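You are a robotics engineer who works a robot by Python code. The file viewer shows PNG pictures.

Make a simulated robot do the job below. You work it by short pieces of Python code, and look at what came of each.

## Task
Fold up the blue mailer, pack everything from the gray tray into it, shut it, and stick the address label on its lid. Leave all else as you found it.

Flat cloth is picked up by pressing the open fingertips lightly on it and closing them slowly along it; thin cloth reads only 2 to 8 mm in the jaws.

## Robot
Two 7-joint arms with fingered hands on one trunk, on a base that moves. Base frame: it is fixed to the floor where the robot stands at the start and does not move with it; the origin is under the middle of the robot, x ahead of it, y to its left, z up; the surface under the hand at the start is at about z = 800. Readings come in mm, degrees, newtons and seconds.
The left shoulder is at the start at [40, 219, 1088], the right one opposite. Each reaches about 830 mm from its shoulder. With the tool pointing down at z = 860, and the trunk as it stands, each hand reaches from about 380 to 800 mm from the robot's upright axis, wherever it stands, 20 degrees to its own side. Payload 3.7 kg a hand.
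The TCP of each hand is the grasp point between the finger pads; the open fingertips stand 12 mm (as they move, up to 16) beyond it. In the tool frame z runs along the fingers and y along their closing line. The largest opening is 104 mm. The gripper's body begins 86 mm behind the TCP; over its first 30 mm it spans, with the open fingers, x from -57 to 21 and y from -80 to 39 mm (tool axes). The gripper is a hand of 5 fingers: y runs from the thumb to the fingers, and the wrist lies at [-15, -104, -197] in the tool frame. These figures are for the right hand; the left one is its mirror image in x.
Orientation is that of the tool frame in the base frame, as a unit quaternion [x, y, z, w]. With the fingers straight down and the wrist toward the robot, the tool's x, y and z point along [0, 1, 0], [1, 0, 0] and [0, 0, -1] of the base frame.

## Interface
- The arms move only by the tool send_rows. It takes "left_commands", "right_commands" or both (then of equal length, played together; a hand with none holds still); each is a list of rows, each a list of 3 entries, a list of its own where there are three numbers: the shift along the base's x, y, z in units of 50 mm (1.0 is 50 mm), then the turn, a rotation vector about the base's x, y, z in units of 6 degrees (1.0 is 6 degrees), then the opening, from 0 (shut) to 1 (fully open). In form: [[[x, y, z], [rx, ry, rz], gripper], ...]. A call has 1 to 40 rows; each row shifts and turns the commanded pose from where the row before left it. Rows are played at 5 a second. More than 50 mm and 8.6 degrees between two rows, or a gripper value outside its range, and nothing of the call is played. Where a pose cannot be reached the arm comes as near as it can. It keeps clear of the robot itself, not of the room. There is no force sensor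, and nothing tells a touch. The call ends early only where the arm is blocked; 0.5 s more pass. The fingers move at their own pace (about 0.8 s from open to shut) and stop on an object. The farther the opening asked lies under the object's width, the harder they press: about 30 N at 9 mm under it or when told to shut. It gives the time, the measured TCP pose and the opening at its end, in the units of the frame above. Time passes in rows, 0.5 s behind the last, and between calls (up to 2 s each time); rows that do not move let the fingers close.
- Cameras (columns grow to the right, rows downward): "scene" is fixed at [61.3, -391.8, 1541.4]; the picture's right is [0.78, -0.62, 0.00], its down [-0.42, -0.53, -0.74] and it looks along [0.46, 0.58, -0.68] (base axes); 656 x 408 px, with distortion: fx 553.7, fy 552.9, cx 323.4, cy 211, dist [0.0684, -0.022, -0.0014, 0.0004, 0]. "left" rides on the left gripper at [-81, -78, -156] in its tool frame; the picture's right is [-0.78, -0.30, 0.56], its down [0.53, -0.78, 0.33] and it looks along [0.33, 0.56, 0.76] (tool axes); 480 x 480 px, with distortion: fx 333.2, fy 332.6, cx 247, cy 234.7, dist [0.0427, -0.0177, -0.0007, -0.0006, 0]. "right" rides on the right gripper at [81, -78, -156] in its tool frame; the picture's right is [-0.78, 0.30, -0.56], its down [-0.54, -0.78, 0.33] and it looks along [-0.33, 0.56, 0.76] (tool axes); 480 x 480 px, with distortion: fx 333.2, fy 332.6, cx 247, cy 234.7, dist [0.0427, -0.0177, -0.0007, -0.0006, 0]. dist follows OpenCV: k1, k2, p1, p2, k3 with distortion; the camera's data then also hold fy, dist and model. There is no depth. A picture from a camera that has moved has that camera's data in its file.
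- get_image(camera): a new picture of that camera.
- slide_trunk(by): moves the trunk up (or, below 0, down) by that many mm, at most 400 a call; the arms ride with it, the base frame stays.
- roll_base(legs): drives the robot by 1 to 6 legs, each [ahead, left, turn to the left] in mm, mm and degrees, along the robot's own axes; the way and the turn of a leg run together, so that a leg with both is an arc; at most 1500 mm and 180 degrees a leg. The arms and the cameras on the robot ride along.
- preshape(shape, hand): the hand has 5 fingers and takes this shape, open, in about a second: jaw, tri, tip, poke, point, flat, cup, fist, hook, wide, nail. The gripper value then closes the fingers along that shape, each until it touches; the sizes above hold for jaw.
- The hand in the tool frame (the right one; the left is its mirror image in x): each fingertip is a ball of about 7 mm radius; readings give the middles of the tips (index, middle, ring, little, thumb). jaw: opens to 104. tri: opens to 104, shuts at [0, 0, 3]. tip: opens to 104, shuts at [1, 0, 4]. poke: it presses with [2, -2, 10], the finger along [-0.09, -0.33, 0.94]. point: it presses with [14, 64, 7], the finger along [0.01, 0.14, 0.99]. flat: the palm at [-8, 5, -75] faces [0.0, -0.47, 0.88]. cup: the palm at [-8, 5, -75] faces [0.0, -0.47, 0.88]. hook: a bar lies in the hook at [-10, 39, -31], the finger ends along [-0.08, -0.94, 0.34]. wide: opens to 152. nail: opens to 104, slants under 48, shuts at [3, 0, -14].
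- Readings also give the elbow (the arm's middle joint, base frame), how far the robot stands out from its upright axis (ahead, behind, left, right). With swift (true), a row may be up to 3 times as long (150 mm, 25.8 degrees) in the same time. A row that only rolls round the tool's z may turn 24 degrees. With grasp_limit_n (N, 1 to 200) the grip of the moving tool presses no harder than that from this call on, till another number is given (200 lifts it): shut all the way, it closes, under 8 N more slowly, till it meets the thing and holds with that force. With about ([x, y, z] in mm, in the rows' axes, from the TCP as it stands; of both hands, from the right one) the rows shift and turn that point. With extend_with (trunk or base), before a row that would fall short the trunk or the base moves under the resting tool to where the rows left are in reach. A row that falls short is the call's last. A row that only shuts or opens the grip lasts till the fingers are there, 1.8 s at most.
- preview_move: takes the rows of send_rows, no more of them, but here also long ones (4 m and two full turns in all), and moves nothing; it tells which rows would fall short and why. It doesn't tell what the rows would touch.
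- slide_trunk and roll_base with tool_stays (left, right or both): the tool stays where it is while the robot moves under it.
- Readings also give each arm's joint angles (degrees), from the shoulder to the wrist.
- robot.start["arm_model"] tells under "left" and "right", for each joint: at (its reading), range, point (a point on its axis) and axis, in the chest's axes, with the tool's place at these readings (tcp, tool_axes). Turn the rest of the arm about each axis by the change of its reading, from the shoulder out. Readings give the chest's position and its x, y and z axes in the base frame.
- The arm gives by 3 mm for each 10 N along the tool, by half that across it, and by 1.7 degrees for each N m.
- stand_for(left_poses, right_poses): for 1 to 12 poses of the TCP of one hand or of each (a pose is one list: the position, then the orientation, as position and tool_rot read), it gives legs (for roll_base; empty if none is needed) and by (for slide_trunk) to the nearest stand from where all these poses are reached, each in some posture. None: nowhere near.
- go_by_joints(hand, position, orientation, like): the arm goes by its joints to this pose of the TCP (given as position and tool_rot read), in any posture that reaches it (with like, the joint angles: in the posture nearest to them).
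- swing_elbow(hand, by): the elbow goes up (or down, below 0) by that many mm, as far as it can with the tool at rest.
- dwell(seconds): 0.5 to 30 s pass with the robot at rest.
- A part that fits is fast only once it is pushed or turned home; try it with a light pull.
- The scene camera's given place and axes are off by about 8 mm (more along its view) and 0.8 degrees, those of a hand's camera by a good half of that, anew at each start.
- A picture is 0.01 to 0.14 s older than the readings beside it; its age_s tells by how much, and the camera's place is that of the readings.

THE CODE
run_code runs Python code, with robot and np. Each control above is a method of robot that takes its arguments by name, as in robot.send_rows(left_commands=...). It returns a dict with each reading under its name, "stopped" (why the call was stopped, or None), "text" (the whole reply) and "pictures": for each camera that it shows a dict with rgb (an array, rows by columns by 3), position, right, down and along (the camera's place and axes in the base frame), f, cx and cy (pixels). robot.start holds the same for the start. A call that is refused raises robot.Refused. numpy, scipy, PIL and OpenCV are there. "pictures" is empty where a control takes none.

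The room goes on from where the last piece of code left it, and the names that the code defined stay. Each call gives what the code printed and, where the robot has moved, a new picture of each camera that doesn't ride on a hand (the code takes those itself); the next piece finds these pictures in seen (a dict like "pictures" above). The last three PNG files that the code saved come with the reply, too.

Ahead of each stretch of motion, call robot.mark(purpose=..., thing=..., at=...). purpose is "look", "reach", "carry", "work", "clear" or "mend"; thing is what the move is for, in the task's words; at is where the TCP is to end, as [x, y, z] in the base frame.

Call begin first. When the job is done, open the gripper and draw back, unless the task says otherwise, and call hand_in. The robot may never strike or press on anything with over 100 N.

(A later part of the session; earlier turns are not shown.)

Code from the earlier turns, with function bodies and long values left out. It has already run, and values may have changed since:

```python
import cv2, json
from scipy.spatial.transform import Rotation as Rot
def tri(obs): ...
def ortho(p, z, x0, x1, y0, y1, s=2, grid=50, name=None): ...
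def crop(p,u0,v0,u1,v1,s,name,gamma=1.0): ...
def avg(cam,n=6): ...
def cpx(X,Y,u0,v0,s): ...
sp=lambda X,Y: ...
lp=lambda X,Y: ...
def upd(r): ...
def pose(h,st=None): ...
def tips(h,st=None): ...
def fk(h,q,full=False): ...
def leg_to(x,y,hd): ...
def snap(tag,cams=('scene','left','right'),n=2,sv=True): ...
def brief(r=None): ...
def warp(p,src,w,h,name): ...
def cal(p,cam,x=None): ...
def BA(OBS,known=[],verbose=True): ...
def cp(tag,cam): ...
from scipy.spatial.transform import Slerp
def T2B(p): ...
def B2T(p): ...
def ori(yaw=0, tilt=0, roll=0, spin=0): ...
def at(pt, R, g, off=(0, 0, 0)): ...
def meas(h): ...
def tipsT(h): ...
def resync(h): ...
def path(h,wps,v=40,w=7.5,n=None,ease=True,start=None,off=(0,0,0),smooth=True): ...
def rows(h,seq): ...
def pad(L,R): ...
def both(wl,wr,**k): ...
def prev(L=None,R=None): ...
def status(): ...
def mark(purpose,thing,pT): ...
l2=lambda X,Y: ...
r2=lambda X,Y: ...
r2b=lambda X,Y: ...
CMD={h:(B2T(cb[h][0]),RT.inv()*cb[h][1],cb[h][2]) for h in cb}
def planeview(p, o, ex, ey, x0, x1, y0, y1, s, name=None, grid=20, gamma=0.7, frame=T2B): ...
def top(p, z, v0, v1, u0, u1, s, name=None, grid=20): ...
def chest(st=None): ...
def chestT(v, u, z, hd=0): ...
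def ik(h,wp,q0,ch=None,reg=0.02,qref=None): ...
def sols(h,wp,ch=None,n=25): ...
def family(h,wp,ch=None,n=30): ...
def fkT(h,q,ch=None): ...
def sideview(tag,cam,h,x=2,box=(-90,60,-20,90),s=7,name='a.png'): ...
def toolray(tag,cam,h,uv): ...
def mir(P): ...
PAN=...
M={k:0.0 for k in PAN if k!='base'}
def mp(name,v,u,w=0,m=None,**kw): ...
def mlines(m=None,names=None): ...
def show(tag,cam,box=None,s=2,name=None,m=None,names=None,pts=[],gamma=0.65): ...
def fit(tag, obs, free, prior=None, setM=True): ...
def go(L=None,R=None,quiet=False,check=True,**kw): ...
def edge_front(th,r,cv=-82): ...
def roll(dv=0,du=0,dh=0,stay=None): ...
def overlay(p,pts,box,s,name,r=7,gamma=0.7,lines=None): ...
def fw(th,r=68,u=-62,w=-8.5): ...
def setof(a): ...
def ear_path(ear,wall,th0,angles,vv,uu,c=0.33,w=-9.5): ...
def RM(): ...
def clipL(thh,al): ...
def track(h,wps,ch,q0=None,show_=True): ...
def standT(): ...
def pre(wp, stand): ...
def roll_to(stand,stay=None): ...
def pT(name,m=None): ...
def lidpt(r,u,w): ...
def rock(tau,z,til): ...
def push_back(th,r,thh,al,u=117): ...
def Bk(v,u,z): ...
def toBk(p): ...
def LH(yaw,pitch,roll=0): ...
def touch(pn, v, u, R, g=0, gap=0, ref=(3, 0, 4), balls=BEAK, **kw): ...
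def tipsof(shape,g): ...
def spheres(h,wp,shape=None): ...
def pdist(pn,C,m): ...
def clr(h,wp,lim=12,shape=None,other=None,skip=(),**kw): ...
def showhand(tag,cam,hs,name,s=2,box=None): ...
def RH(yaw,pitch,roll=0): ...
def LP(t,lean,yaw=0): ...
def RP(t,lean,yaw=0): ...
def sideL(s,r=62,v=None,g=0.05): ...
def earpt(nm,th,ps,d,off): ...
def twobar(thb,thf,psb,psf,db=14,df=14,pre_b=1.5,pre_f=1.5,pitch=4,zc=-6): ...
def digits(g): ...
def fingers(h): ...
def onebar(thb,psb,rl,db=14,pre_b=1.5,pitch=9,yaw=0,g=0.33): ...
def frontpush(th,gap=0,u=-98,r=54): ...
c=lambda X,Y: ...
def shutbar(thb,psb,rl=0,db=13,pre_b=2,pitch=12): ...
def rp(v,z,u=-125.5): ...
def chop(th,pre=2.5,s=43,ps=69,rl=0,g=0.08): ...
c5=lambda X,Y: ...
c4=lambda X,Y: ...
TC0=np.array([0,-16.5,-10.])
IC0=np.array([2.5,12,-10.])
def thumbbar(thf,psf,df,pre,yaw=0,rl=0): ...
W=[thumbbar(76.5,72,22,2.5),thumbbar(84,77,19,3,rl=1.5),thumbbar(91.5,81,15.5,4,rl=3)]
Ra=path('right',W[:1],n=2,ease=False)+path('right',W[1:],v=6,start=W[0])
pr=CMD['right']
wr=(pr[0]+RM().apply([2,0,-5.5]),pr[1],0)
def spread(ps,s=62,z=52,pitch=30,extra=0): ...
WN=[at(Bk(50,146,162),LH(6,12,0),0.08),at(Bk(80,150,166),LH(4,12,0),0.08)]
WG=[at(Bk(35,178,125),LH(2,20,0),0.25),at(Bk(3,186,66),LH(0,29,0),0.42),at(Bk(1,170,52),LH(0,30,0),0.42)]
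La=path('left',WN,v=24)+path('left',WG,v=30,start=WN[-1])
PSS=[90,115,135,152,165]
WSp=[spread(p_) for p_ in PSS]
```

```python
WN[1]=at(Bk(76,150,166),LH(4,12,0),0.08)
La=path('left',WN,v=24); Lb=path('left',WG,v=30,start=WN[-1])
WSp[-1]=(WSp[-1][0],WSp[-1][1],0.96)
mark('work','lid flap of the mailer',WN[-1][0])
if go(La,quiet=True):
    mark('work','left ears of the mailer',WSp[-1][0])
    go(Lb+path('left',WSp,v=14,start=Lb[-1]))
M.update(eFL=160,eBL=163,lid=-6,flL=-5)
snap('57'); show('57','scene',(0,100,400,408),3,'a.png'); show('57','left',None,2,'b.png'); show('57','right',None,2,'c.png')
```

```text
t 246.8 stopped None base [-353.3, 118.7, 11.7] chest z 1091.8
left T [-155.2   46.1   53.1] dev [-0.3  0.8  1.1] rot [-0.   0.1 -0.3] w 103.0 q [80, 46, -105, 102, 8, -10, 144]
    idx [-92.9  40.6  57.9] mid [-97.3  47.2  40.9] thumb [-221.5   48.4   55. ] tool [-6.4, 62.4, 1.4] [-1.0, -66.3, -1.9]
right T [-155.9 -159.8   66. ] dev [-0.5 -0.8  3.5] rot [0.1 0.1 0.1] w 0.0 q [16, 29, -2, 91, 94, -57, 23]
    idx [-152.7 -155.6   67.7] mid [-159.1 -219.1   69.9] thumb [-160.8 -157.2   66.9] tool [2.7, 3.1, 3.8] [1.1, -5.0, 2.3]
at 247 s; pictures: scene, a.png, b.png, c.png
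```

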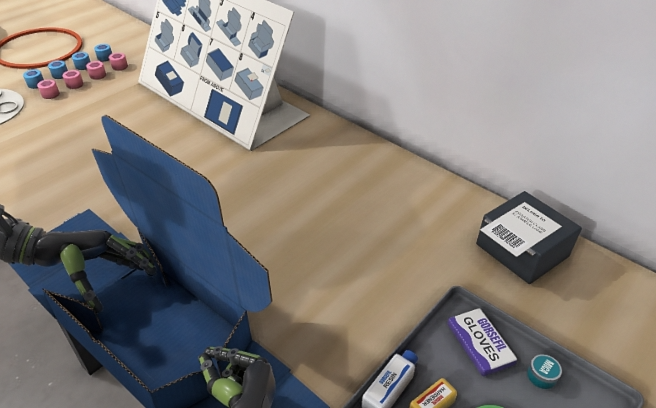

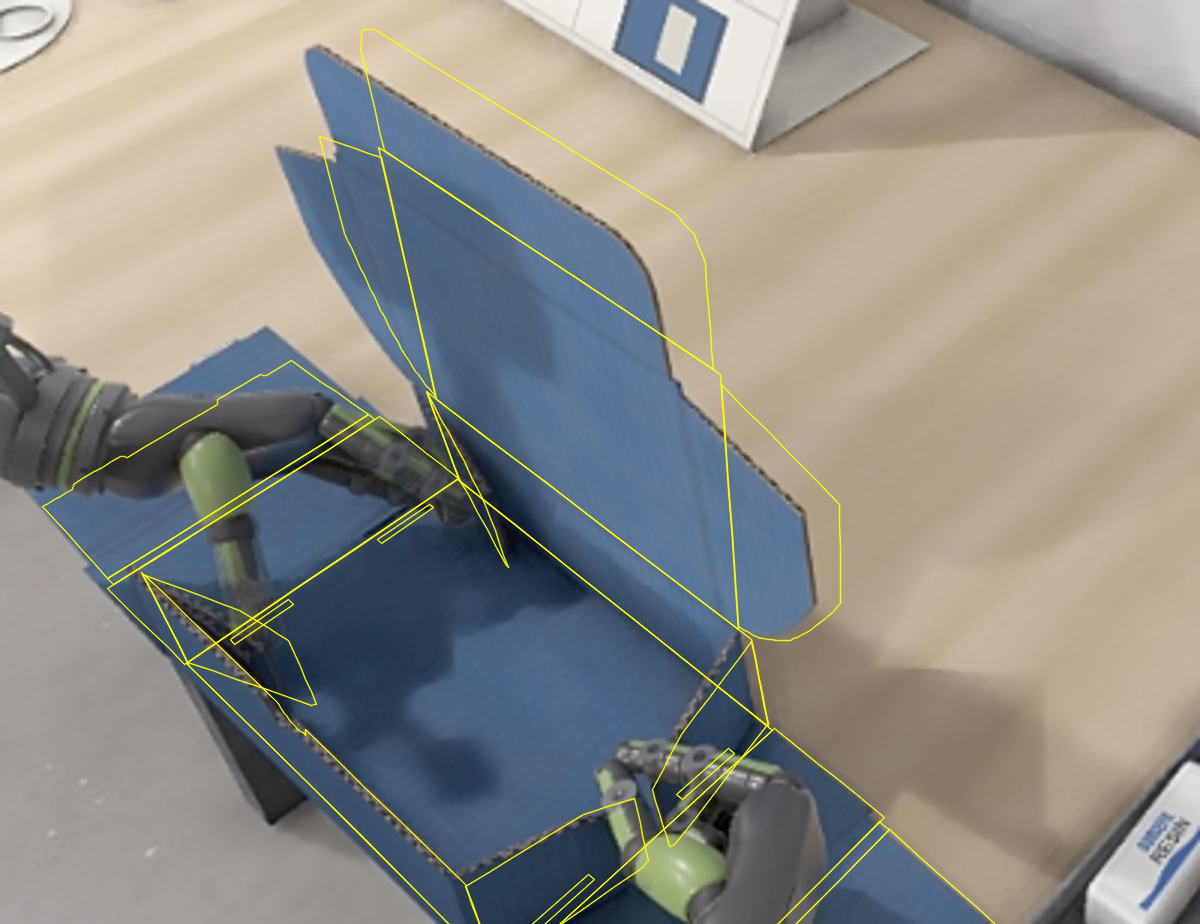

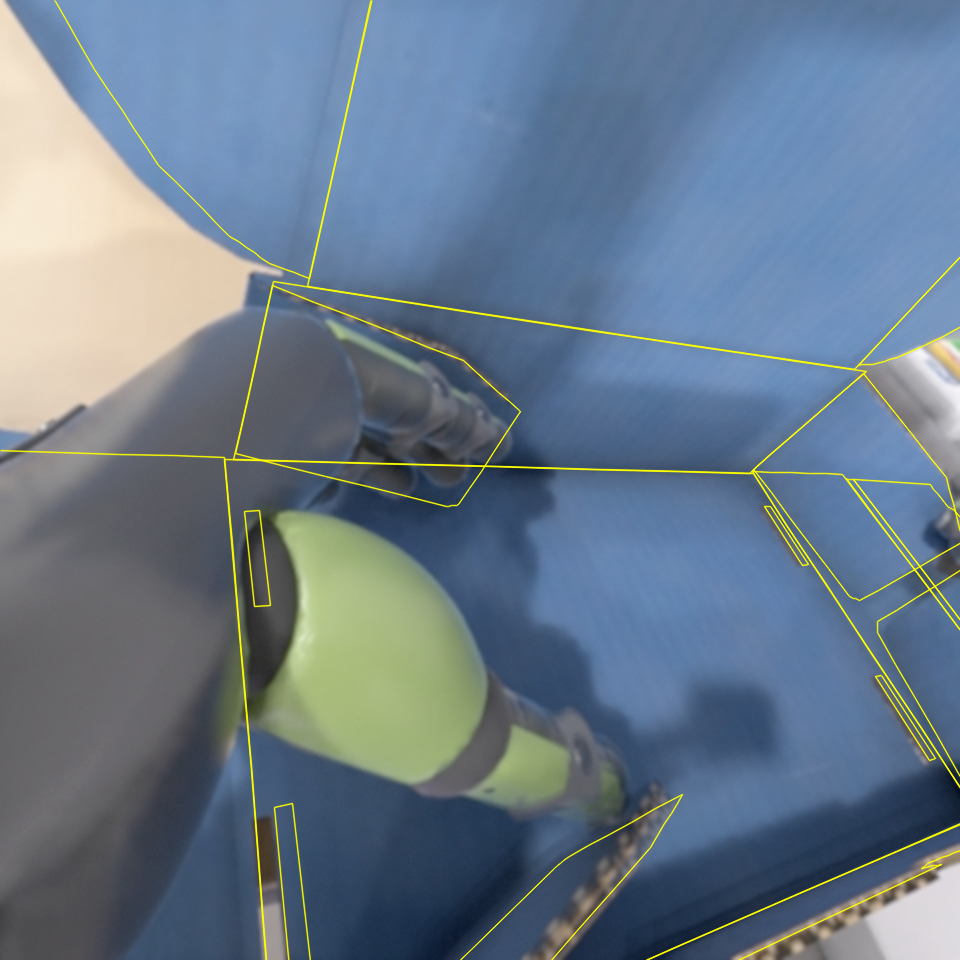

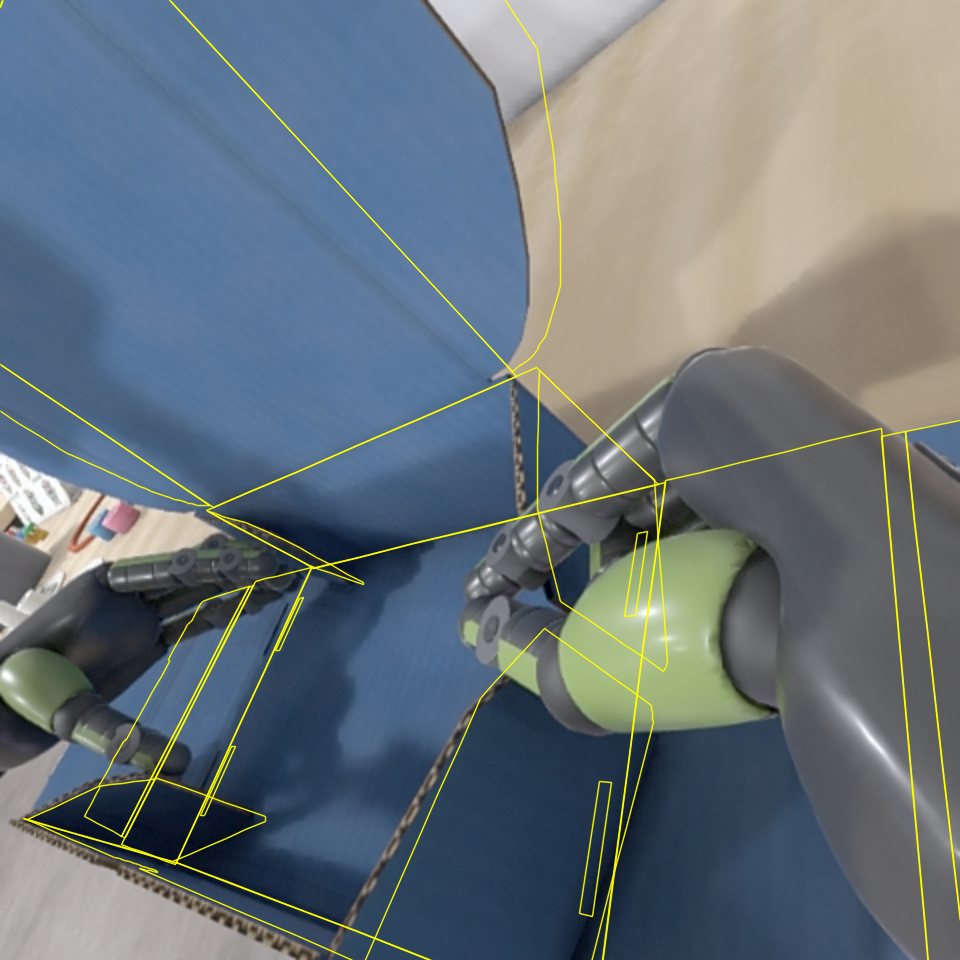

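```python
Ww=[at(Bk(1,120,56),LH(0,29,0),0.96),at(Bk(0,165,66),LH(0,25,0),0.96),at(Bk(-25,205,100),LH(0,18,0),0.96)]
Lw=path('left',Ww,v=20)
for a in Lw: print(np.round(toBk(a[0])),clr('left',a,sL=14,eFL=90,eBL=90,skip=('eFL','eBL')))
mark('clear','left ears of the mailer',Ww[-1][0])
go(Lw)
M.update(eFL=95,eBL=95,lid=-2,flL=0,sL=12)
snap('58'); show('58','scene',(0,100,400,408),3,'a.png'); show('58','left',None,2,'b.png'); show('58','right',None,2,'c.png')
```

```text
[ 1. 82. 52.] 
[ 1. 96. 53.] 
[  1. 114.  55.] 
[  1. 131.  58.] sL:lit6 10
[  0. 149.  61.] sL:lit6 9, tL:lit4 11, iL:lit4 11
[ -0. 165.  66.] sL:lit6 9, tL:lit6 9, iL:lit5 9
[ -3. 179.  73.] tL:lit6 12, iL:lit6 11
[-11. 191.  83.] 
[-20. 201.  94.] 
[-25. 205. 100.] 
t 249.8 stopped None base [-353.3, 118.7, 11.7] chest z 1089.4
left T [-180.   178.4   99.9] dev [-0.6  1.4 -0.1] rot [-0.1  0.2 -0.4] w 96.1 q [75, 68, -99, 103, 10, 15, 144]
    idx [-124.5  172.   104.5] mid [-122.2  176.8   87.4] thumb [-237.3  178.2   98.5] tool [-6.2, 55.6, 3.6] [1.2, -57.3, 1.7]
right T [-156.  -159.7   66. ] dev [-0.6 -0.7  3.5] rot [-0.   0.1  0.2] w 0.0 q [17, 29, -2, 91, 94, -57, 23]
    idx [-152.7 -155.5   67.7] mid [-159.2 -218.9   70. ] thumb [-160.9 -157.1   66.9] tool [2.7, 3.1, 3.8] [1.1, -5.0, 2.3]
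at 250 s; pictures: scene, a.png, b.png, c.png
```

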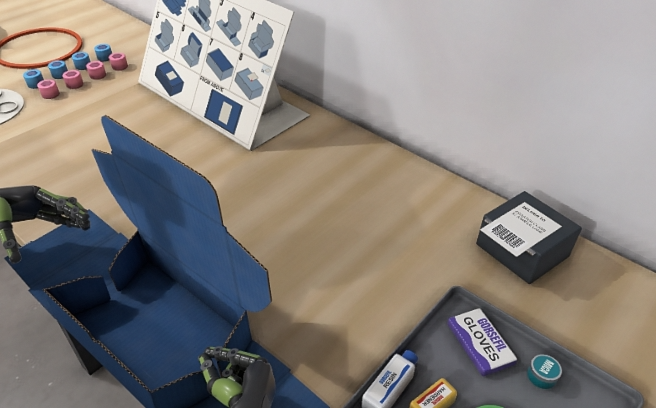

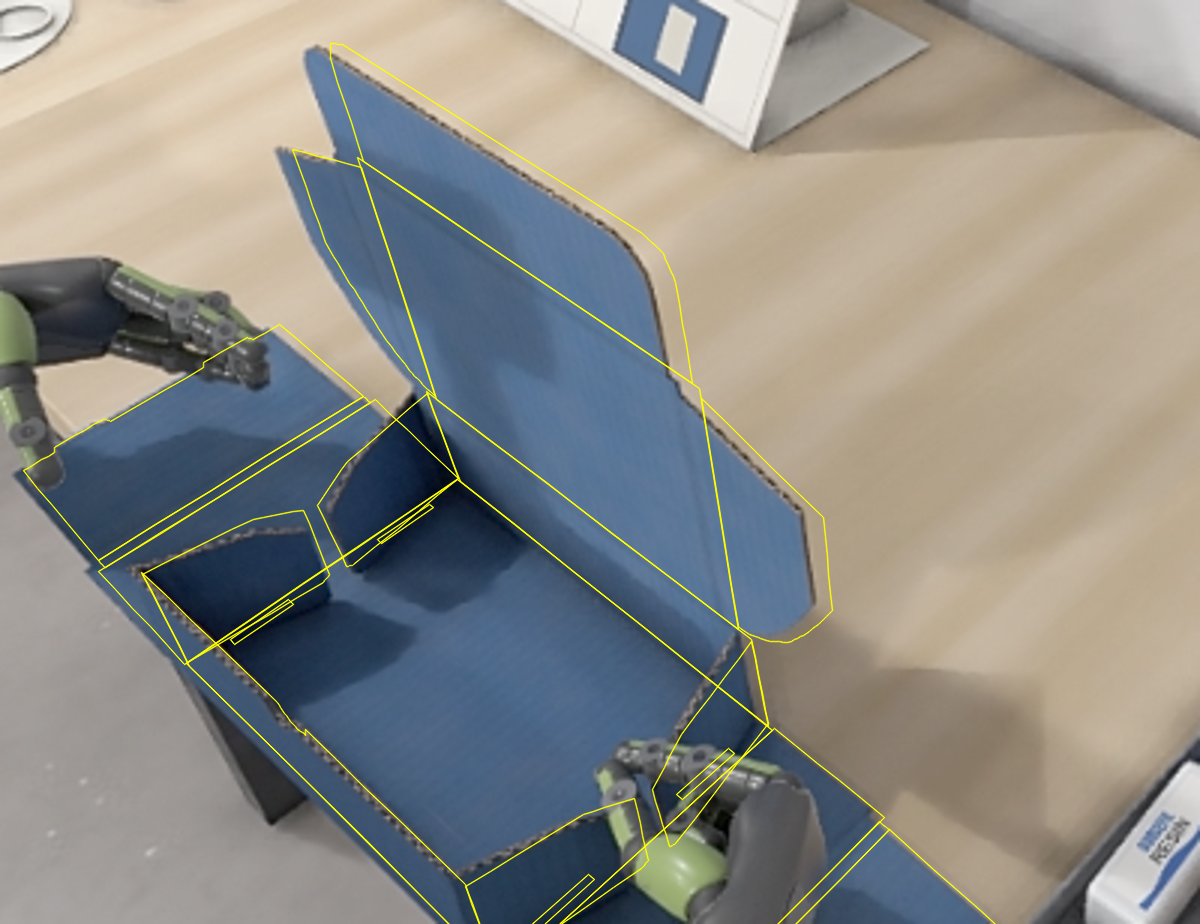

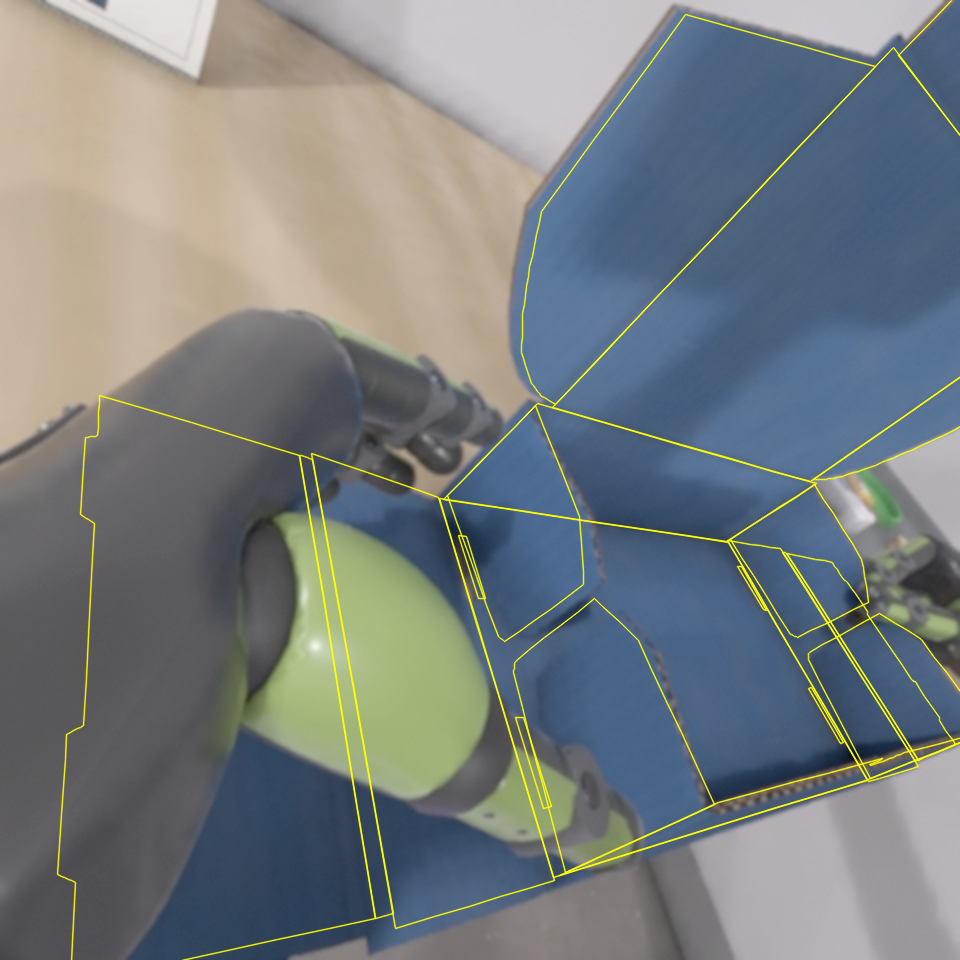

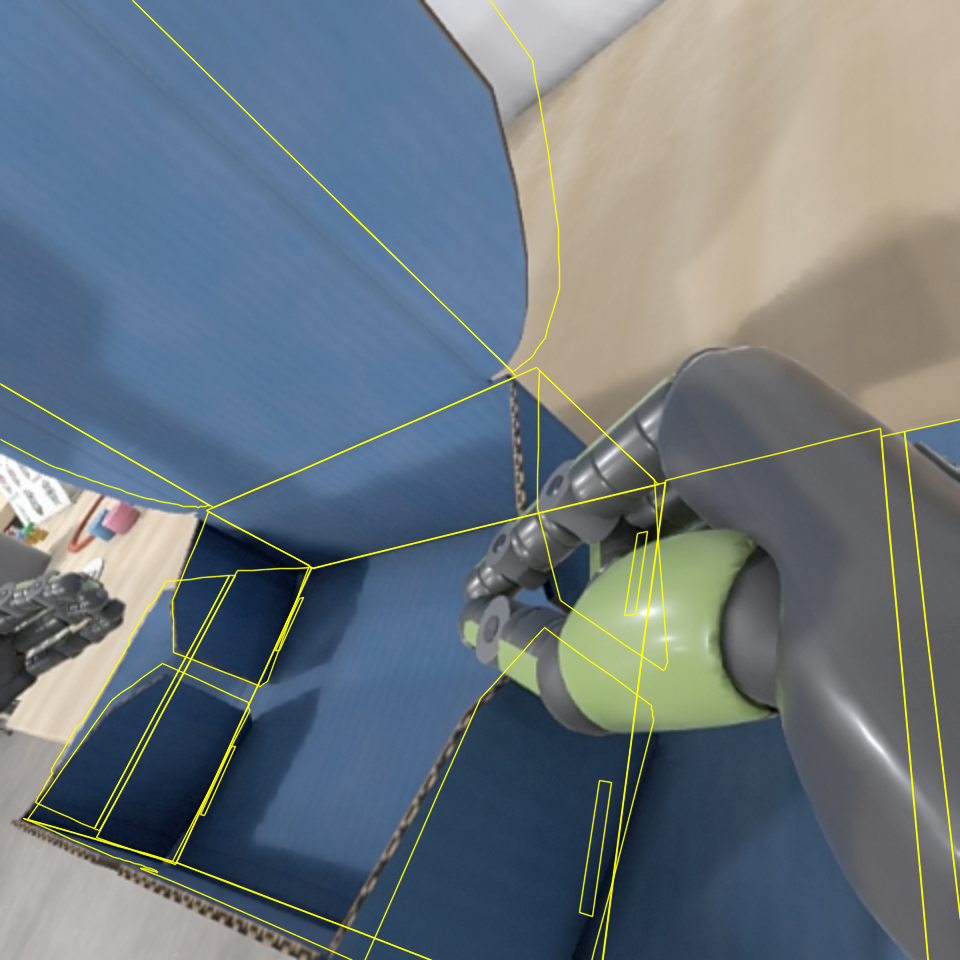

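```python
obs=[('scene','flR',301.5,-190,c(804,512)),('scene','flR',238.5,-190,c(817,602)),('scene','flL',301.5,190,c(277,149)),('scene','iL',-79.6,293,c(13,474)),('scene','sL',-86.5,210,c(85,571)),('scene','lid',331,-120.5,c(679,383)),('scene','lid',331,120.5,c(335,150)),
('scene','front',-163.5,129.5,c(130,571)),('scene','front',-163.5,-129.5,c(459,876)),('scene','back',163.5,-129.5,c(738,636)),('scene','back',163.5,129.5,c(413,393)),('scene','eFL',-146,210,c(305,529)),('scene','eBL',146,210,c(328,512)),('scene','eBL',92,210,c(360,572)),
('right','back',163.5,-129.5,lp(513,378)),('right','front',-163.5,129.5,lp(14,822)),('right','back',163.5,129.5,lp(199,513)),('left','flL',238.5,190,lp(528,207)),('left','flL',301.5,190,lp(675,7)),('left','back',163.5,129.5,lp(531,402)),('left','front',-163.5,129.5,lp(712,812)),('left','eBL',146,210,lp(602,583)),('left','sL',-86.5,210,lp(369,954)),('left','eFL',-158.3,185.5,lp(655,648))]
fit('58',obs,['dv','du','yaw','back','lid','front','eFL','eBL','sL','flL'])
show('58','scene',(0,100,400,408),3,'a.png'); show('58','left',None,2,'b.png')
for v,u in[(168,131),(173,141),(186,157),(202,169),(220,180),(238.5,190)]: print(np.round(toBk(mp('flL',v,u,1)),1))
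for nm,v,u in[('iL',-79.6,293),('sL',-86.5,210)]:
    p=mp(nm,v,u); print(nm,np.round(p),'overhang',round(-206+0.054*p[1]-p[0]))
```

```text
{'dv': -158.7, 'du': -21.4, 'yaw': -0.2, 'back': 92.1, 'lid': -0.8, 'front': 91.0, 'eFL': 107.6, 'eBL': 107.5, 'sL': 9.2, 'flL': -0.8} res [0.3 0.7 0.9 0.7 1.  0.7 2.3 1.1 1.3 1.2 1.7 0.7 0.7 0.9 2.9 1.4 2.  0.6
 1.  2.5 1.6 0.5 0.7 2.7]
[ 81.7 131.   83.4]
[ 81.7 141.   88.4]
[ 81.7 157.  101.4]
[ 81.5 169.  117.4]
[ 81.3 180.  135.4]
[ 81.  190.  153.9]
iL [-237.  270.   27.] overhang 46
sL [-244.  188.   13.] overhang 48
at 250 s; pictures: a.png, b.png
```

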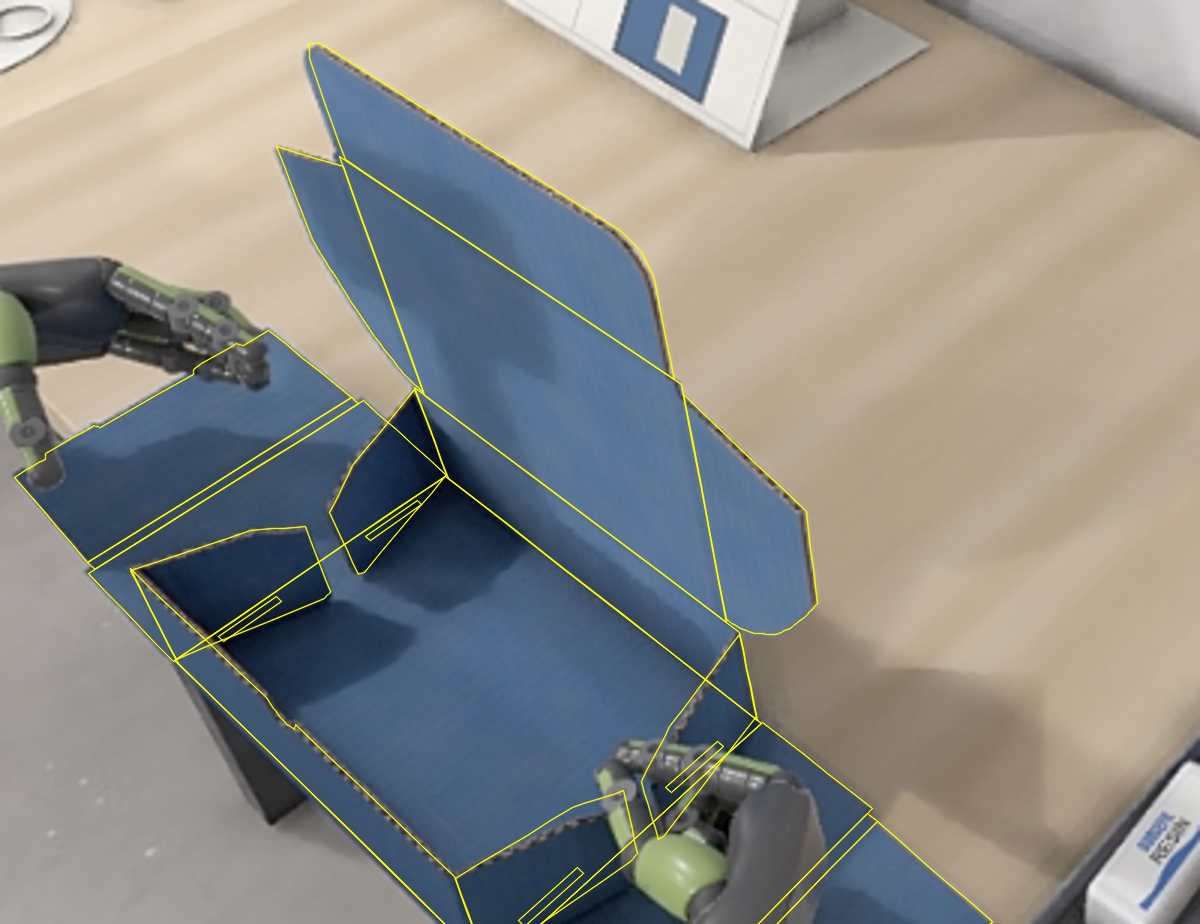

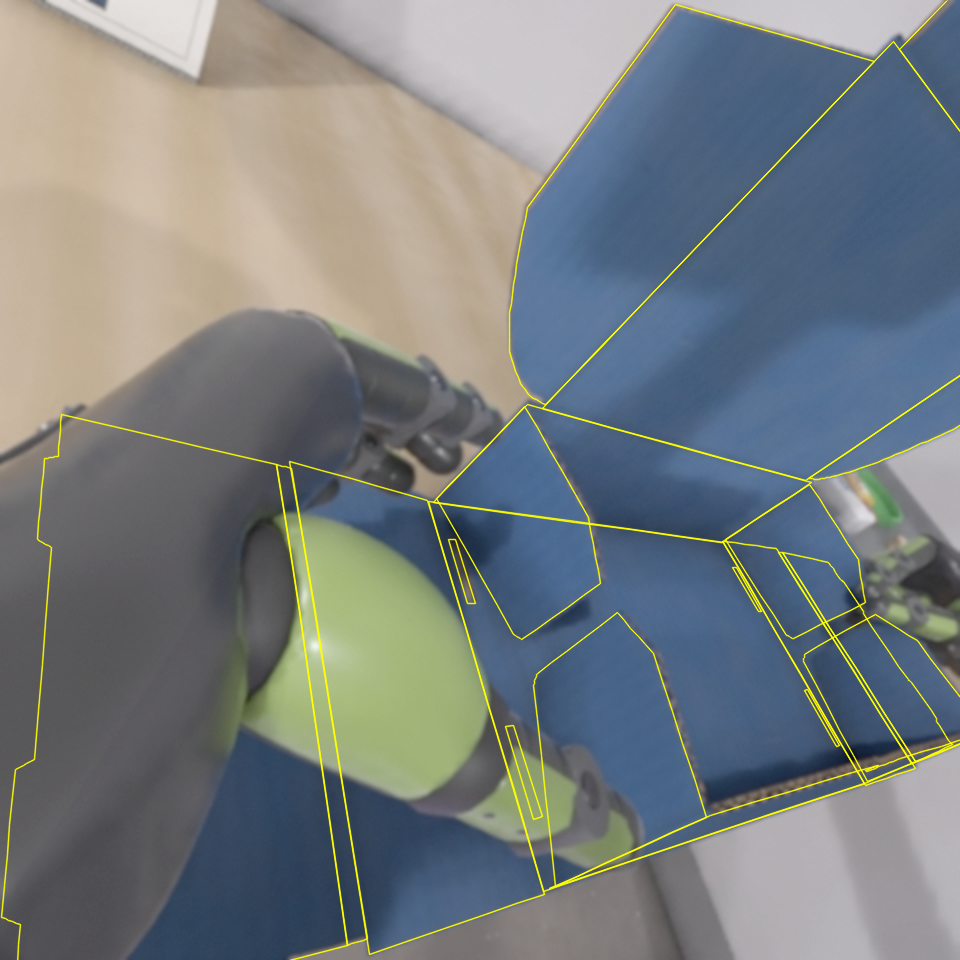

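```python
def PO(h,t,yaw,lean):
    sg=1 if h=='left' else -1
    return RM()*Rot.from_euler('z',sg*yaw,degrees=True)*Rot.from_euler('y',-lean,degrees=True)*ori(-90*sg,t)
def sidest(S,s,ph): return {'s'+S:s,'t'+S:ph/2,'i'+S:ph/2}
def gapto(h,wp,panels,who,**kw):
    m=dict(M); m.update(kw); N,C,r=spheres(h,wp); k=[i for i,n in enumerate(N) if n.startswith(who)]
    return min((pdist(pn,C[k],m)-r[k]).min() for pn in panels)
def sgap(h,wp,pn,who,**kw):  # signed gap to the outer face plane
    m=dict(M); m.update(kw); N,C,r=spheres(h,wp); k=[i for i,n in enumerate(N) if n.startswith(who)]
    R,t=pT(pn,m); L=(C[k]-t)@R; poly=np.array(PAN[pn][3],np.float32).reshape(-1,1,2)
    ins=np.array([cv2.pointPolygonTest(poly,(float(a),float(b)),True) for a,b in L[:,:2]])
    d=np.where(ins>=0,-L[:,2],np.hypot(ins,np.maximum(-L[:,2],0)))-r[k]; return d.min()
FING=('idx','mid','ring','lit')
def rollpose(h,s,ph,v,d,t,yaw,lean,g=0.44,gap=0):
    S='L' if h=='left' else 'R'; sg=1 if h=='left' else -1; st=sidest(S,s,ph); R=PO(h,t,yaw,lean)
    tip=tipsof('jaw',g)[0]*[-sg,1,1]; p=mp('i'+S,v,sg*(216.5+d),0,**st); n=mp('i'+S,v,sg*(216.5+d),-1,**st)-p
    o=45
    for k in range(25): o-=0.8*(gapto(h,at(p+n*o,R,g,tip),['i'+S,'t'+S,'s'+S],FING,**st)-gap)
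    return at(p+n*o,R,g,tip),st
RS=[(9,0,-62,12,82,50,0),(30,0,-62,22,76,42,0),(50,6,-50,34,68,32,5),(70,24,-22,42,60,22,12),(89,42,-8,42,50,15,18),(90,68,-6,38,42,12,22),(90,92,-6,36,33,10,25),(90,112,-6,42,22,10,25),(90,132,-6,54,13,10,25),(90,143,-6,63,11,10,25)]
WRo=[]
for a in RS:
    w,st=rollpose('left',*a); WRo.append(w); t=tipsof('jaw',0.44)*[-1,1,1]
    print(a[:2],'TCP',np.round(toBk(w[0])),'idx',np.round(toBk(w[0]+w[1].apply(t[0]))),'th',np.round(toBk(w[0]+w[1].apply(t[4]))),'thgap',round(sgap('left',w,'sL',('th',),**st),1),'|',clr('left',w,lim=9,eFL=90,eBL=90,**st))
track('left',WRo,None);
```

```text
(9, 0) TCP [-64. 239. -26.] idx [-62. 229.   3.] th [-65. 240. -57.] thgap 68.8 | iL:idx4 -0, BENCH:ring6 2
(30, 0) TCP [-65. 241.  18.] idx [-62. 229.  47.] th [-68. 244. -12.] thgap 60.4 | iL:idx5 0
(50, 6) TCP [-51. 229.  64.] idx [-50. 212.  89.] th [-53. 238.  34.] thgap 53.4 | iL:idx6 0
(70, 24) TCP [-19. 186. 100.] idx [-22. 165. 123.] th [-18. 200.  73.] thgap 33.2 | iL:idx6 -0
(89, 42) TCP [ -2. 134. 104.] idx [ -8. 110. 122.] th [  1. 154.  80.] thgap 11.9 | iL:idx6 -0
(90, 68) TCP [  1. 123.  92.] idx [ -6.  97. 106.] th [  5. 146.  71.] thgap 5.2 | sL:th6 5, tL:th6 8, iL:idx6 -0
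(90, 92) TCP [  0. 120.  80.] idx [-6. 92. 90.] th [  4. 146.  63.] thgap 5.1 | eBL:th6 9, sL:th6 5, iL:idx6 -0
(90, 112) TCP [ -2. 115.  69.] idx [-6. 85. 74.] th [ -1. 144.  57.] thgap 3.1 | eFL:th6 6, eBL:th6 7, sL:th6 3, iL:idx6 -0
(90, 132) TCP [ -4. 112.  51.] idx [-6. 81. 51.] th [ -6. 141.  42.] thgap 1.0 | eFL:th6 4, eBL:th6 7, sL:th6 1, tL:th3 8, iL:idx6 0
(90, 143) TCP [ -5. 113.  36.] idx [-6. 82. 35.] th [ -7. 143.  28.] thgap 1.4 | eFL:th6 5, sL:th2 1, tL:th2 2, iL:idx6 0
l [ 10  47 -50  80  33  63  12] err 0.0 margin 52 elbow [-590.  462.   68.] wrist [-372.  365. -102.]
l [ 19  58 -57  90  36  56  18] err 0.0 margin 54 elbow [-576.  503.  123.] wrist [-356.  391.  -35.]
l [ 37  65 -68  93  27  49  31] err 0.0 margin 51 elbow [-546.  520.  174.] wrist [-311.  405.   42.]
l [ 60  61 -82  91  15  45  44] err 0.0 margin 53 elbow [-492.  507.  207.] wrist [-247.  376.  111.]
l [ 77  54 -97  90  10  37  47] err 0.0 margin 50 elbow [-445.  484.  242.] wrist [-216.  324.  153.]
l [  86   51 -107   92   10   32   46] err 0.0 margin 40 elbow [-430.  475.  270.] wrist [-215.  304.  168.]
l [  96   48 -119   96   13   24   44] err 0.0 margin 28 elbow [-420.  466.  305.] wrist [-223.  285.  185.]
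l [ 109   42 -133  101   23   13   41] err 0.0 margin 14 elbow [-406.  440.  356.] wrist [-236.  254.  206.]
l [ 113   35 -139  104   36    4   33] err 0.0 margin 8 elbow [-392.  410.  383.] wrist [-244.  225.  210.]
l [ 112   34 -139  103   44    2   25] err 0.0 margin 8 elbow [-387.  406.  377.] wrist [-246.  219.  199.]
at 250 s; pictures: none, as the robot has not moved
```

```python
GI=0.44; TI=tipsof('jaw',GI)*[-1,1,1]
Re=PO('left',20,3,17)
E=[at(Bk(-22,150,125),Slerp([0,1],Rot.concatenate([CMD['left'][1],Re]))(0.55),0.34,TI[0]),at(Bk(-16,92,100),Re,GI,TI[0]),at(Bk(-16,92,47),Re,GI,TI[0])]
E2=at(Bk(-16,123.5,47),Re,GI,TI[0])
La=path('left',E,v=26); Lb=path('left',[E2],n=4,start=E[-1])
for a in La+Lb: print(np.round(toBk(a[0])),round(a[2],2),clr('left',a,lim=9))
print(np.round(toBk(E2[0]+E2[1].apply(TI))))
r=prev(La+Lb)
```

```text
[-23. 198. 101.] 0.93 
[-27. 197. 104.] 0.87 
[-29. 195. 106.] 0.79 
[-32. 193. 107.] 0.72 
[-33. 190. 109.] 0.65 
[-34. 187. 110.] 0.57 
[-35. 183. 110.] 0.5 
[-35. 179. 110.] 0.43 
[-35. 175. 111.] 0.36 
[-34. 169. 110.] 0.35 
[-31. 161. 110.] 0.37 
[-26. 151. 108.] 0.38 
[-21. 141. 106.] 0.39 
[-16. 132. 104.] 0.41 
[-12. 125. 100.] 0.42 
[-10. 122.  96.] 0.44 
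[-10. 122.  82.] 0.44 
[-10. 122.  56.] 0.44 eFL:idx6 7, eBL:mid6 8
[-10. 122.  42.] 0.44 eFL:mid5 3, eBL:ring6 5
[-10. 127.  42.] 0.44 eFL:idx4 -1, eBL:ring6 1
[-10. 137.  42.] 0.44 eFL:idx5 -8, eBL:ring6 -6
[-10. 148.  42.] 0.44 eFL:idx6 2, eBL:ring6 4
[-10. 153.  42.] 0.44 eFL:idx6 7, eBL:ring6 9
[[-16. 123.  47.]
 [  0. 124.  52.]
 [ 15. 125.  60.]
 [ 25. 131.  78.]
 [ -7. 181.  30.]]
every row is in reach
left fingertips at the last pose, as now bent (base frame): [[135.0, 278.0, 856.0], [151.0, 281.0, 861.0], [165.0, 286.0, 870.0], [172.0, 296.0, 891.0], [124.0, 386.0, 823.0]]
at 250 s; pictures: scene
```

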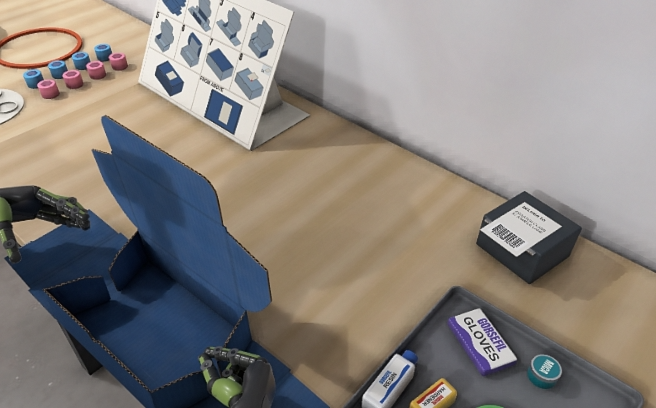

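```python
for uu in(116,118,120,122):
    w=at(Bk(-15,uu,47),Re,GI,TI[0]); o=[]
    for e in('eFL','eBL'):
        o.append([ps for ps in range(108,75,-1) if sgap('left',w,e,FING,**{e:ps})<-1e9 or gapto('left',w,[e],FING,**{e:ps})>-0.3][0] if True else 0)
    ok={e:max(ps for ps in range(70,100) if all(gapto('left',w,[e],FING,**{e:q})>-0.3 for q in range(70,ps+1))) for e in('eFL','eBL')}
    print(uu,ok)
def setg(seq,f): return [(a[0],a[1],float(f(i,a))) for i,a in enumerate(seq)]
E2=at(Bk(-15,120,47),Re,GI,TI[0]); Lb=path('left',[E2],n=4,start=E[-1])
La=setg(La,lambda i,a:a[2] if i<9 else (La[8][2] if i<12 else GI))
mark('work','left ears of the mailer',E2[0])
go(La+Lb)
M.update(eFL=90,eBL=90)
snap('59'); show('59','scene',(0,200,200,408),5,'a.png'); show('59','left',None,2,'b.png'); show('59','right',None,2,'c.png')
```

```text
116 {'eFL': 88, 'eBL': 93}
118 {'eFL': 87, 'eBL': 91}
120 {'eFL': 85, 'eBL': 89}
122 {'eFL': 83, 'eBL': 87}
t 254.7 stopped None base [-353.3, 118.7, 11.7] chest z 1091.5
left T [-168.   127.9   43. ] dev [-1.2 -0.4  0.8] rot [ 0.3 -0.1 -0. ] w 46.5 q [84, 50, -100, 92, -40, 35, 92]
    idx [-174.6   96.6   47.5] mid [-157.9   98.3   52.3] thumb [-165.8  155.8   30. ] tool [-6.3, 31.4, 4.2] [-0.4, -30.6, 3.3]
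right T [-154.8 -160.7   65.5] dev [ 0.6 -1.7  3. ] rot [0.1 0.1 0.1] w 0.0 q [17, 29, -2, 91, 94, -57, 24]
    idx [-151.5 -156.5   67.2] mid [-158.  -219.9   69.3] thumb [-159.7 -158.1   66.4] tool [2.7, 3.1, 3.8] [1.1, -5.0, 2.3]
at 255 s; pictures: scene, a.png, b.png, c.png
```

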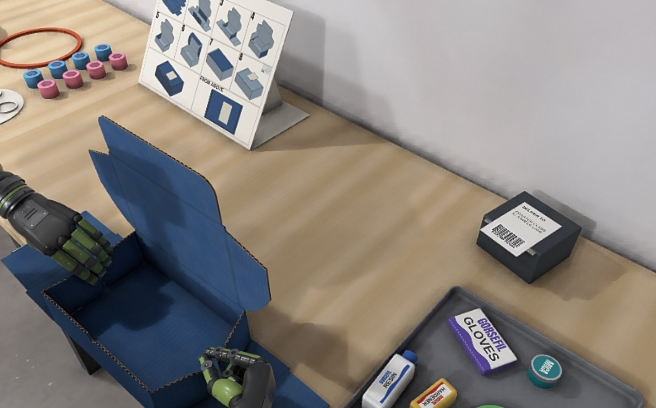

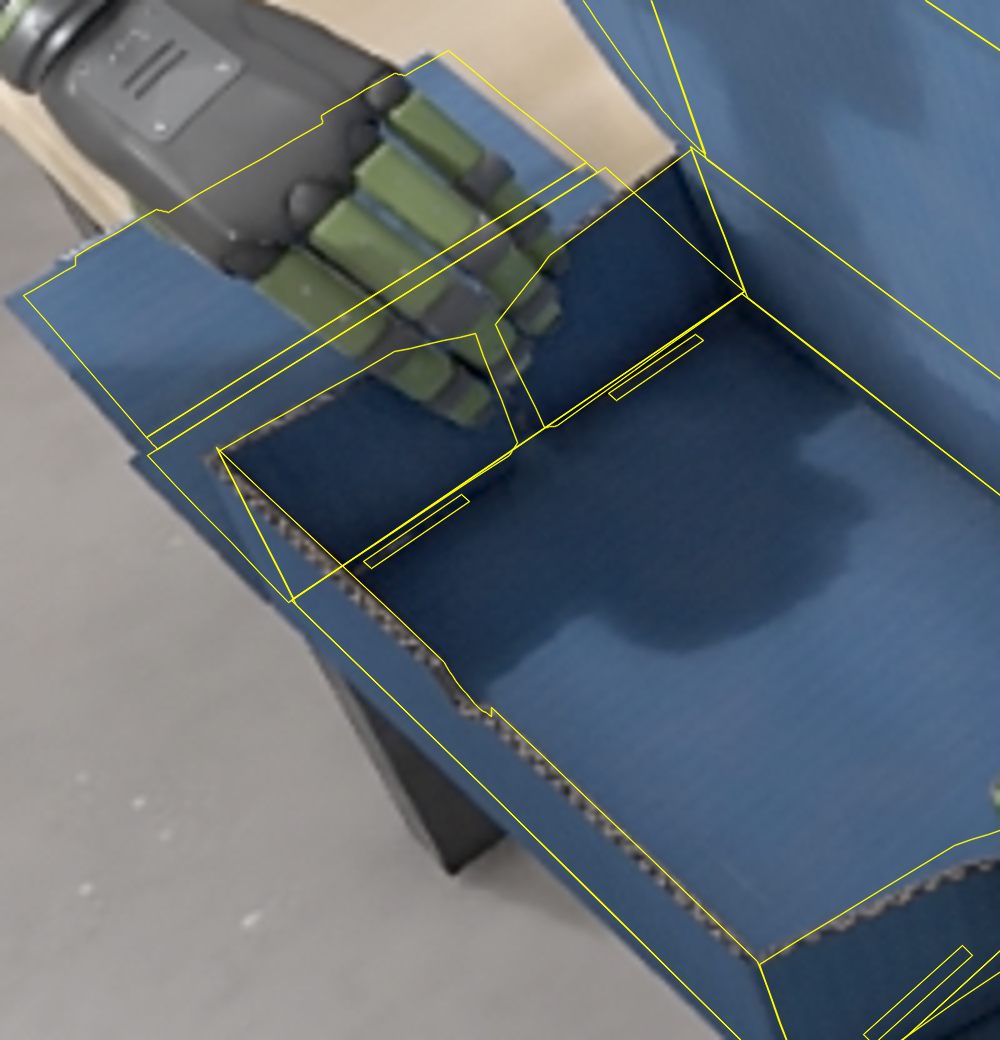

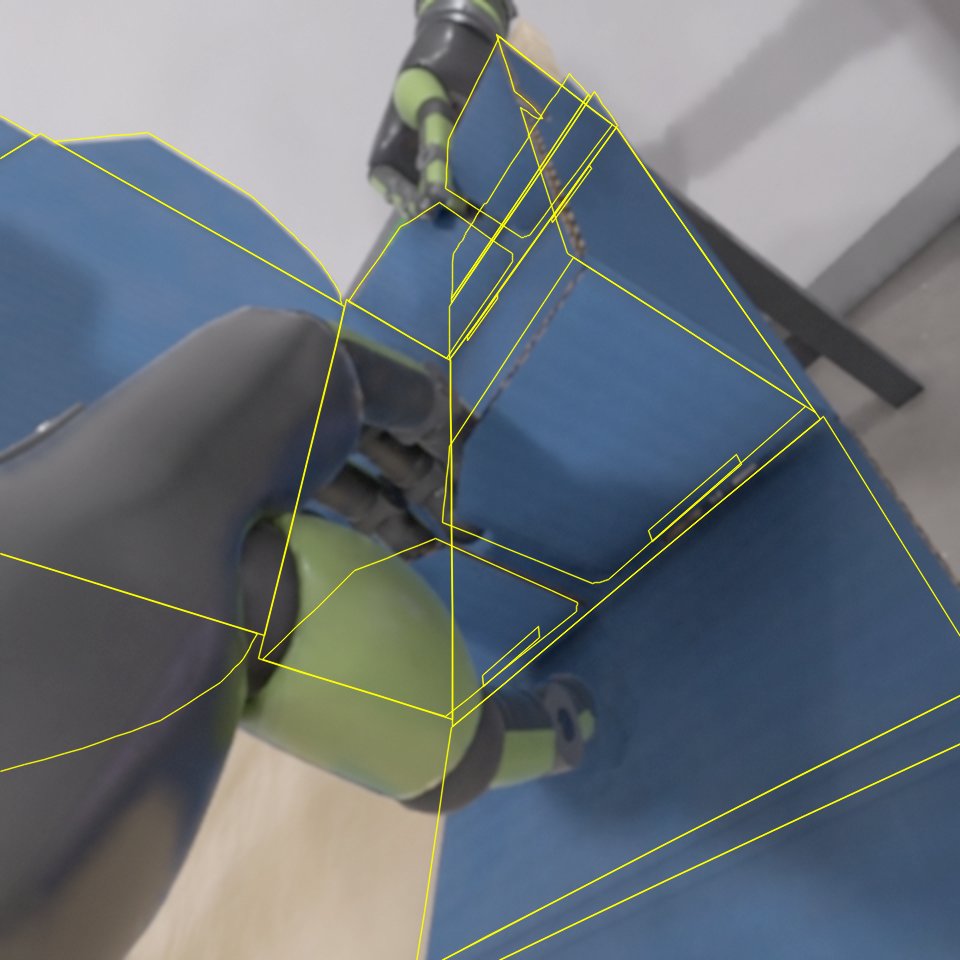

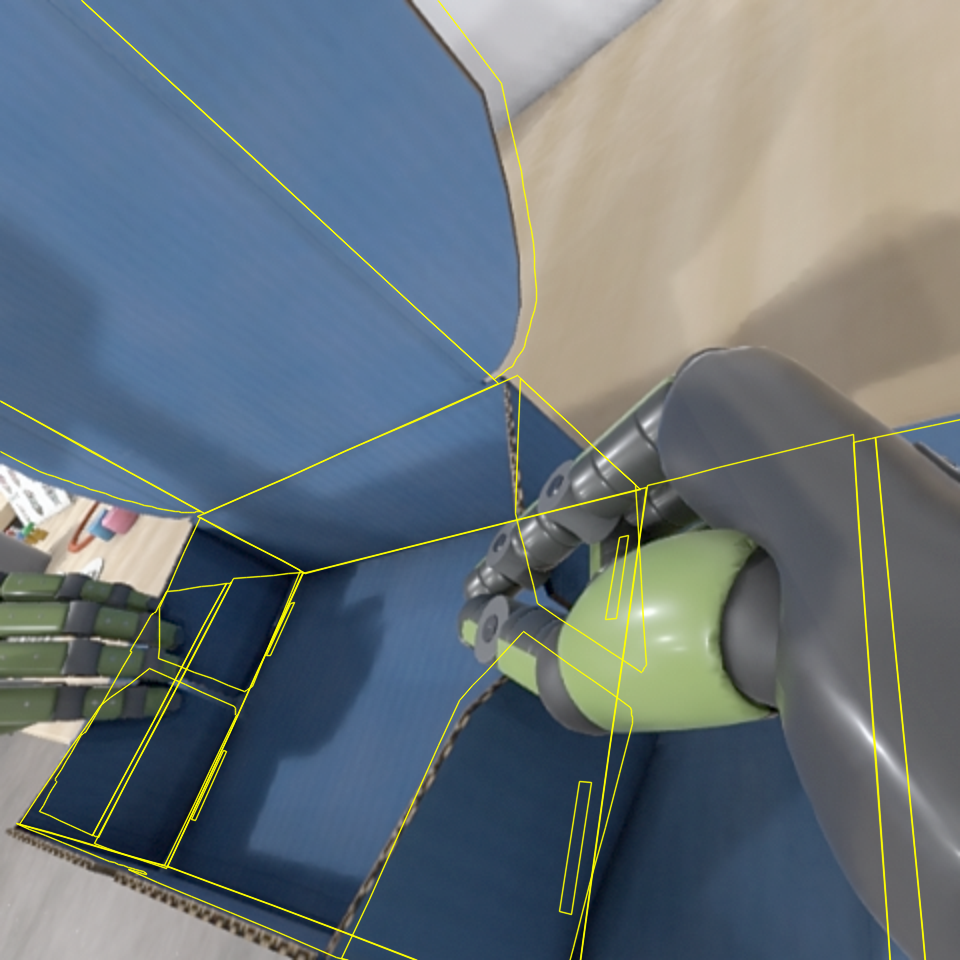

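```python
c5=lambda X,Y:cpx(X,Y,0,200,5)
fit('59',[('scene','front',-163.5,129.5,c5(207,457)),('scene','front',-163.5,-129.5,c5(753,960)),('scene','back',163.5,129.5,c5(677,152)),('scene','iL',-79.6,293,c5(5,300)),('scene','sL',-86.5,210,c5(130,462)),('scene','iL',79.6,293,c5(433,53)),('right','back',163.5,-129.5,lp(505,381)),('right','back',163.5,129.5,lp(195,517))],['dv','du','yaw','sL'])
M.update(eFR=73,eBR=73)
RS=[(9,0,-70,14,82,40,0),(30,0,-66,22,76,37,0),(50,6,-50,34,68,30,6),(70,24,-22,42,60,22,15),(88,42,-8,42,50,16,22),(90,68,-6,40,42,14,27),(90,92,-6,41,33,14,30),(90,112,-6,45,22,14,30),(90,132,-6,55,14,14,30),(90,143,-6,63,12,14,30)]
WRo=[rollpose('left',*a)[0] for a in RS]
U0=(WRo[0][0]+[0,0,-7],WRo[0][1],GI)
A=[at(Bk(-15,116,100),Re,GI,TI[0]),at(Bk(-105,210,85),PO('left',52,22,9),GI),at(Bk(-140,238,10),PO('left',78,38,0),GI),at(Bk(-118,240,-33),WRo[0][1],GI),U0]
La=path('left',A,v=36)
for a in La: print(np.round(toBk(a[0])),clr('left',a))
for a,w in zip(RS,WRo):
    st=sidest('L',a[0],a[1]); print(a[:2],np.round(toBk(w[0])),'thgap',round(sgap('left',w,'sL',('th',),**st),1),clr('left',w,lim=9,**st))
r=prev(La+path('left',WRo[:6],v=18,start=U0))
```

```text
{'dv': -160.5, 'du': -18.8, 'yaw': 0.3, 'sL': 9.0} res [1.6 0.5 1.  0.6 0.9 0.1 2.1 2.8]
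[ -6. 146.  63.] eFL:idx6 5, eBL:ring6 9
[ -8. 146.  93.] 
[-15. 149.  95.] 
[-34. 161.  94.] 
[-60. 178.  92.] 
[-85. 196.  89.] 
[-104.  209.   85.] 
[-115.  217.   78.] 
[-126.  225.   63.] 
[-134.  232.   43.] 
[-139.  237.   21.] 
[-136.  239.   -8.] 
[-116.  240.  -33.] 
[-89. 241. -33.] iL:ring4 10
[-70. 241. -32.] iL:mid3 7, BENCH:lit6 7
(9, 0) [-70. 241. -25.] thgap 68.4 iL:mid3 0
(30, 0) [-68. 241.  19.] thgap 60.4 iL:idx5 -0
(50, 6) [-50. 229.  64.] thgap 53.8 iL:idx6 0
(70, 24) [-18. 186. 101.] thgap 34.2 iL:idx6 0
(88, 42) [ -1. 137. 105.] thgap 13.8 iL:idx6 0
(90, 68) [  1. 122.  94.] thgap 4.4 sL:th6 4, tL:th6 6, iL:idx6 0
(90, 92) [ -1. 116.  81.] thgap 1.2 eFL:th6 7, eBL:th6 6, sL:th6 1, iL:idx6 0
(90, 112) [ -4. 113.  69.] thgap 0.8 eFL:th6 4, eBL:th6 6, sL:th6 1, iL:idx6 0
(90, 132) [ -6. 111.  50.] thgap 0.2 eFL:th6 3, eBL:th6 9, sL:th6 0, tL:th2 4, iL:idx6 0
(90, 143) [ -7. 113.  36.] thgap -1.1 eFL:th2 3, sL:th2 -1, tL:th2 -0, iL:idx6 -0
every row is in reach
left fingertips at the last pose, as now bent (base frame): [[144.0, 277.0, 908.0], [157.0, 284.0, 915.0], [168.0, 292.0, 925.0], [173.0, 302.0, 941.0], [144.0, 329.0, 874.0]]
at 255 s; pictures: scene
```

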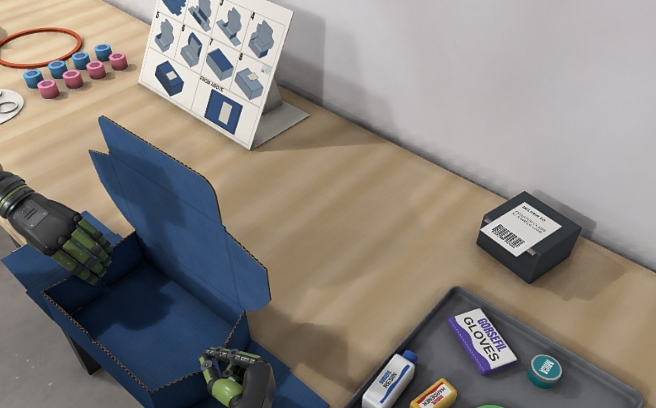

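```python
mark('reach','left side panel of the mailer',U0[0])
if go(La,quiet=True):
    mark('work','left side panel of the mailer',WRo[-1][0])
    go(path('left',WRo[:4],v=20))
M.update(sidest('L',70,24))
snap('60'); show('60','scene',(0,100,400,408),3,'a.png'); show('60','left',None,2,'b.png'); show('60','right',None,2,'c.png')
```

```text
t 260.9 stopped None base [-353.3, 118.7, 11.7] chest z 1089.4
left T [-177.9  168.6  102. ] dev [1.  1.3 1. ] rot [ 0.2 -0.   0.1] w 44.7 q [54, 62, -74, 93, 10, 43, 45]
    idx [-183.2  146.3  123.3] mid [-166.6  152.7  128.3] thumb [-176.3  182.9   74.8] tool [-7.4, 30.2, 4.0] [-0.4, -30.6, 3.3]
right T [-154.8 -160.9   65.3] dev [ 0.6 -1.9  2.8] rot [-0.1  0.2 -0. ] w 0.0 q [17, 29, -2, 91, 94, -57, 24]
    idx [-151.5 -156.6   67. ] mid [-158.2 -220.1   69.3] thumb [-159.7 -158.3   66.2] tool [2.7, 3.1, 3.8] [1.1, -5.0, 2.3]
at 261 s; pictures: scene, a.png, b.png, c.png
```

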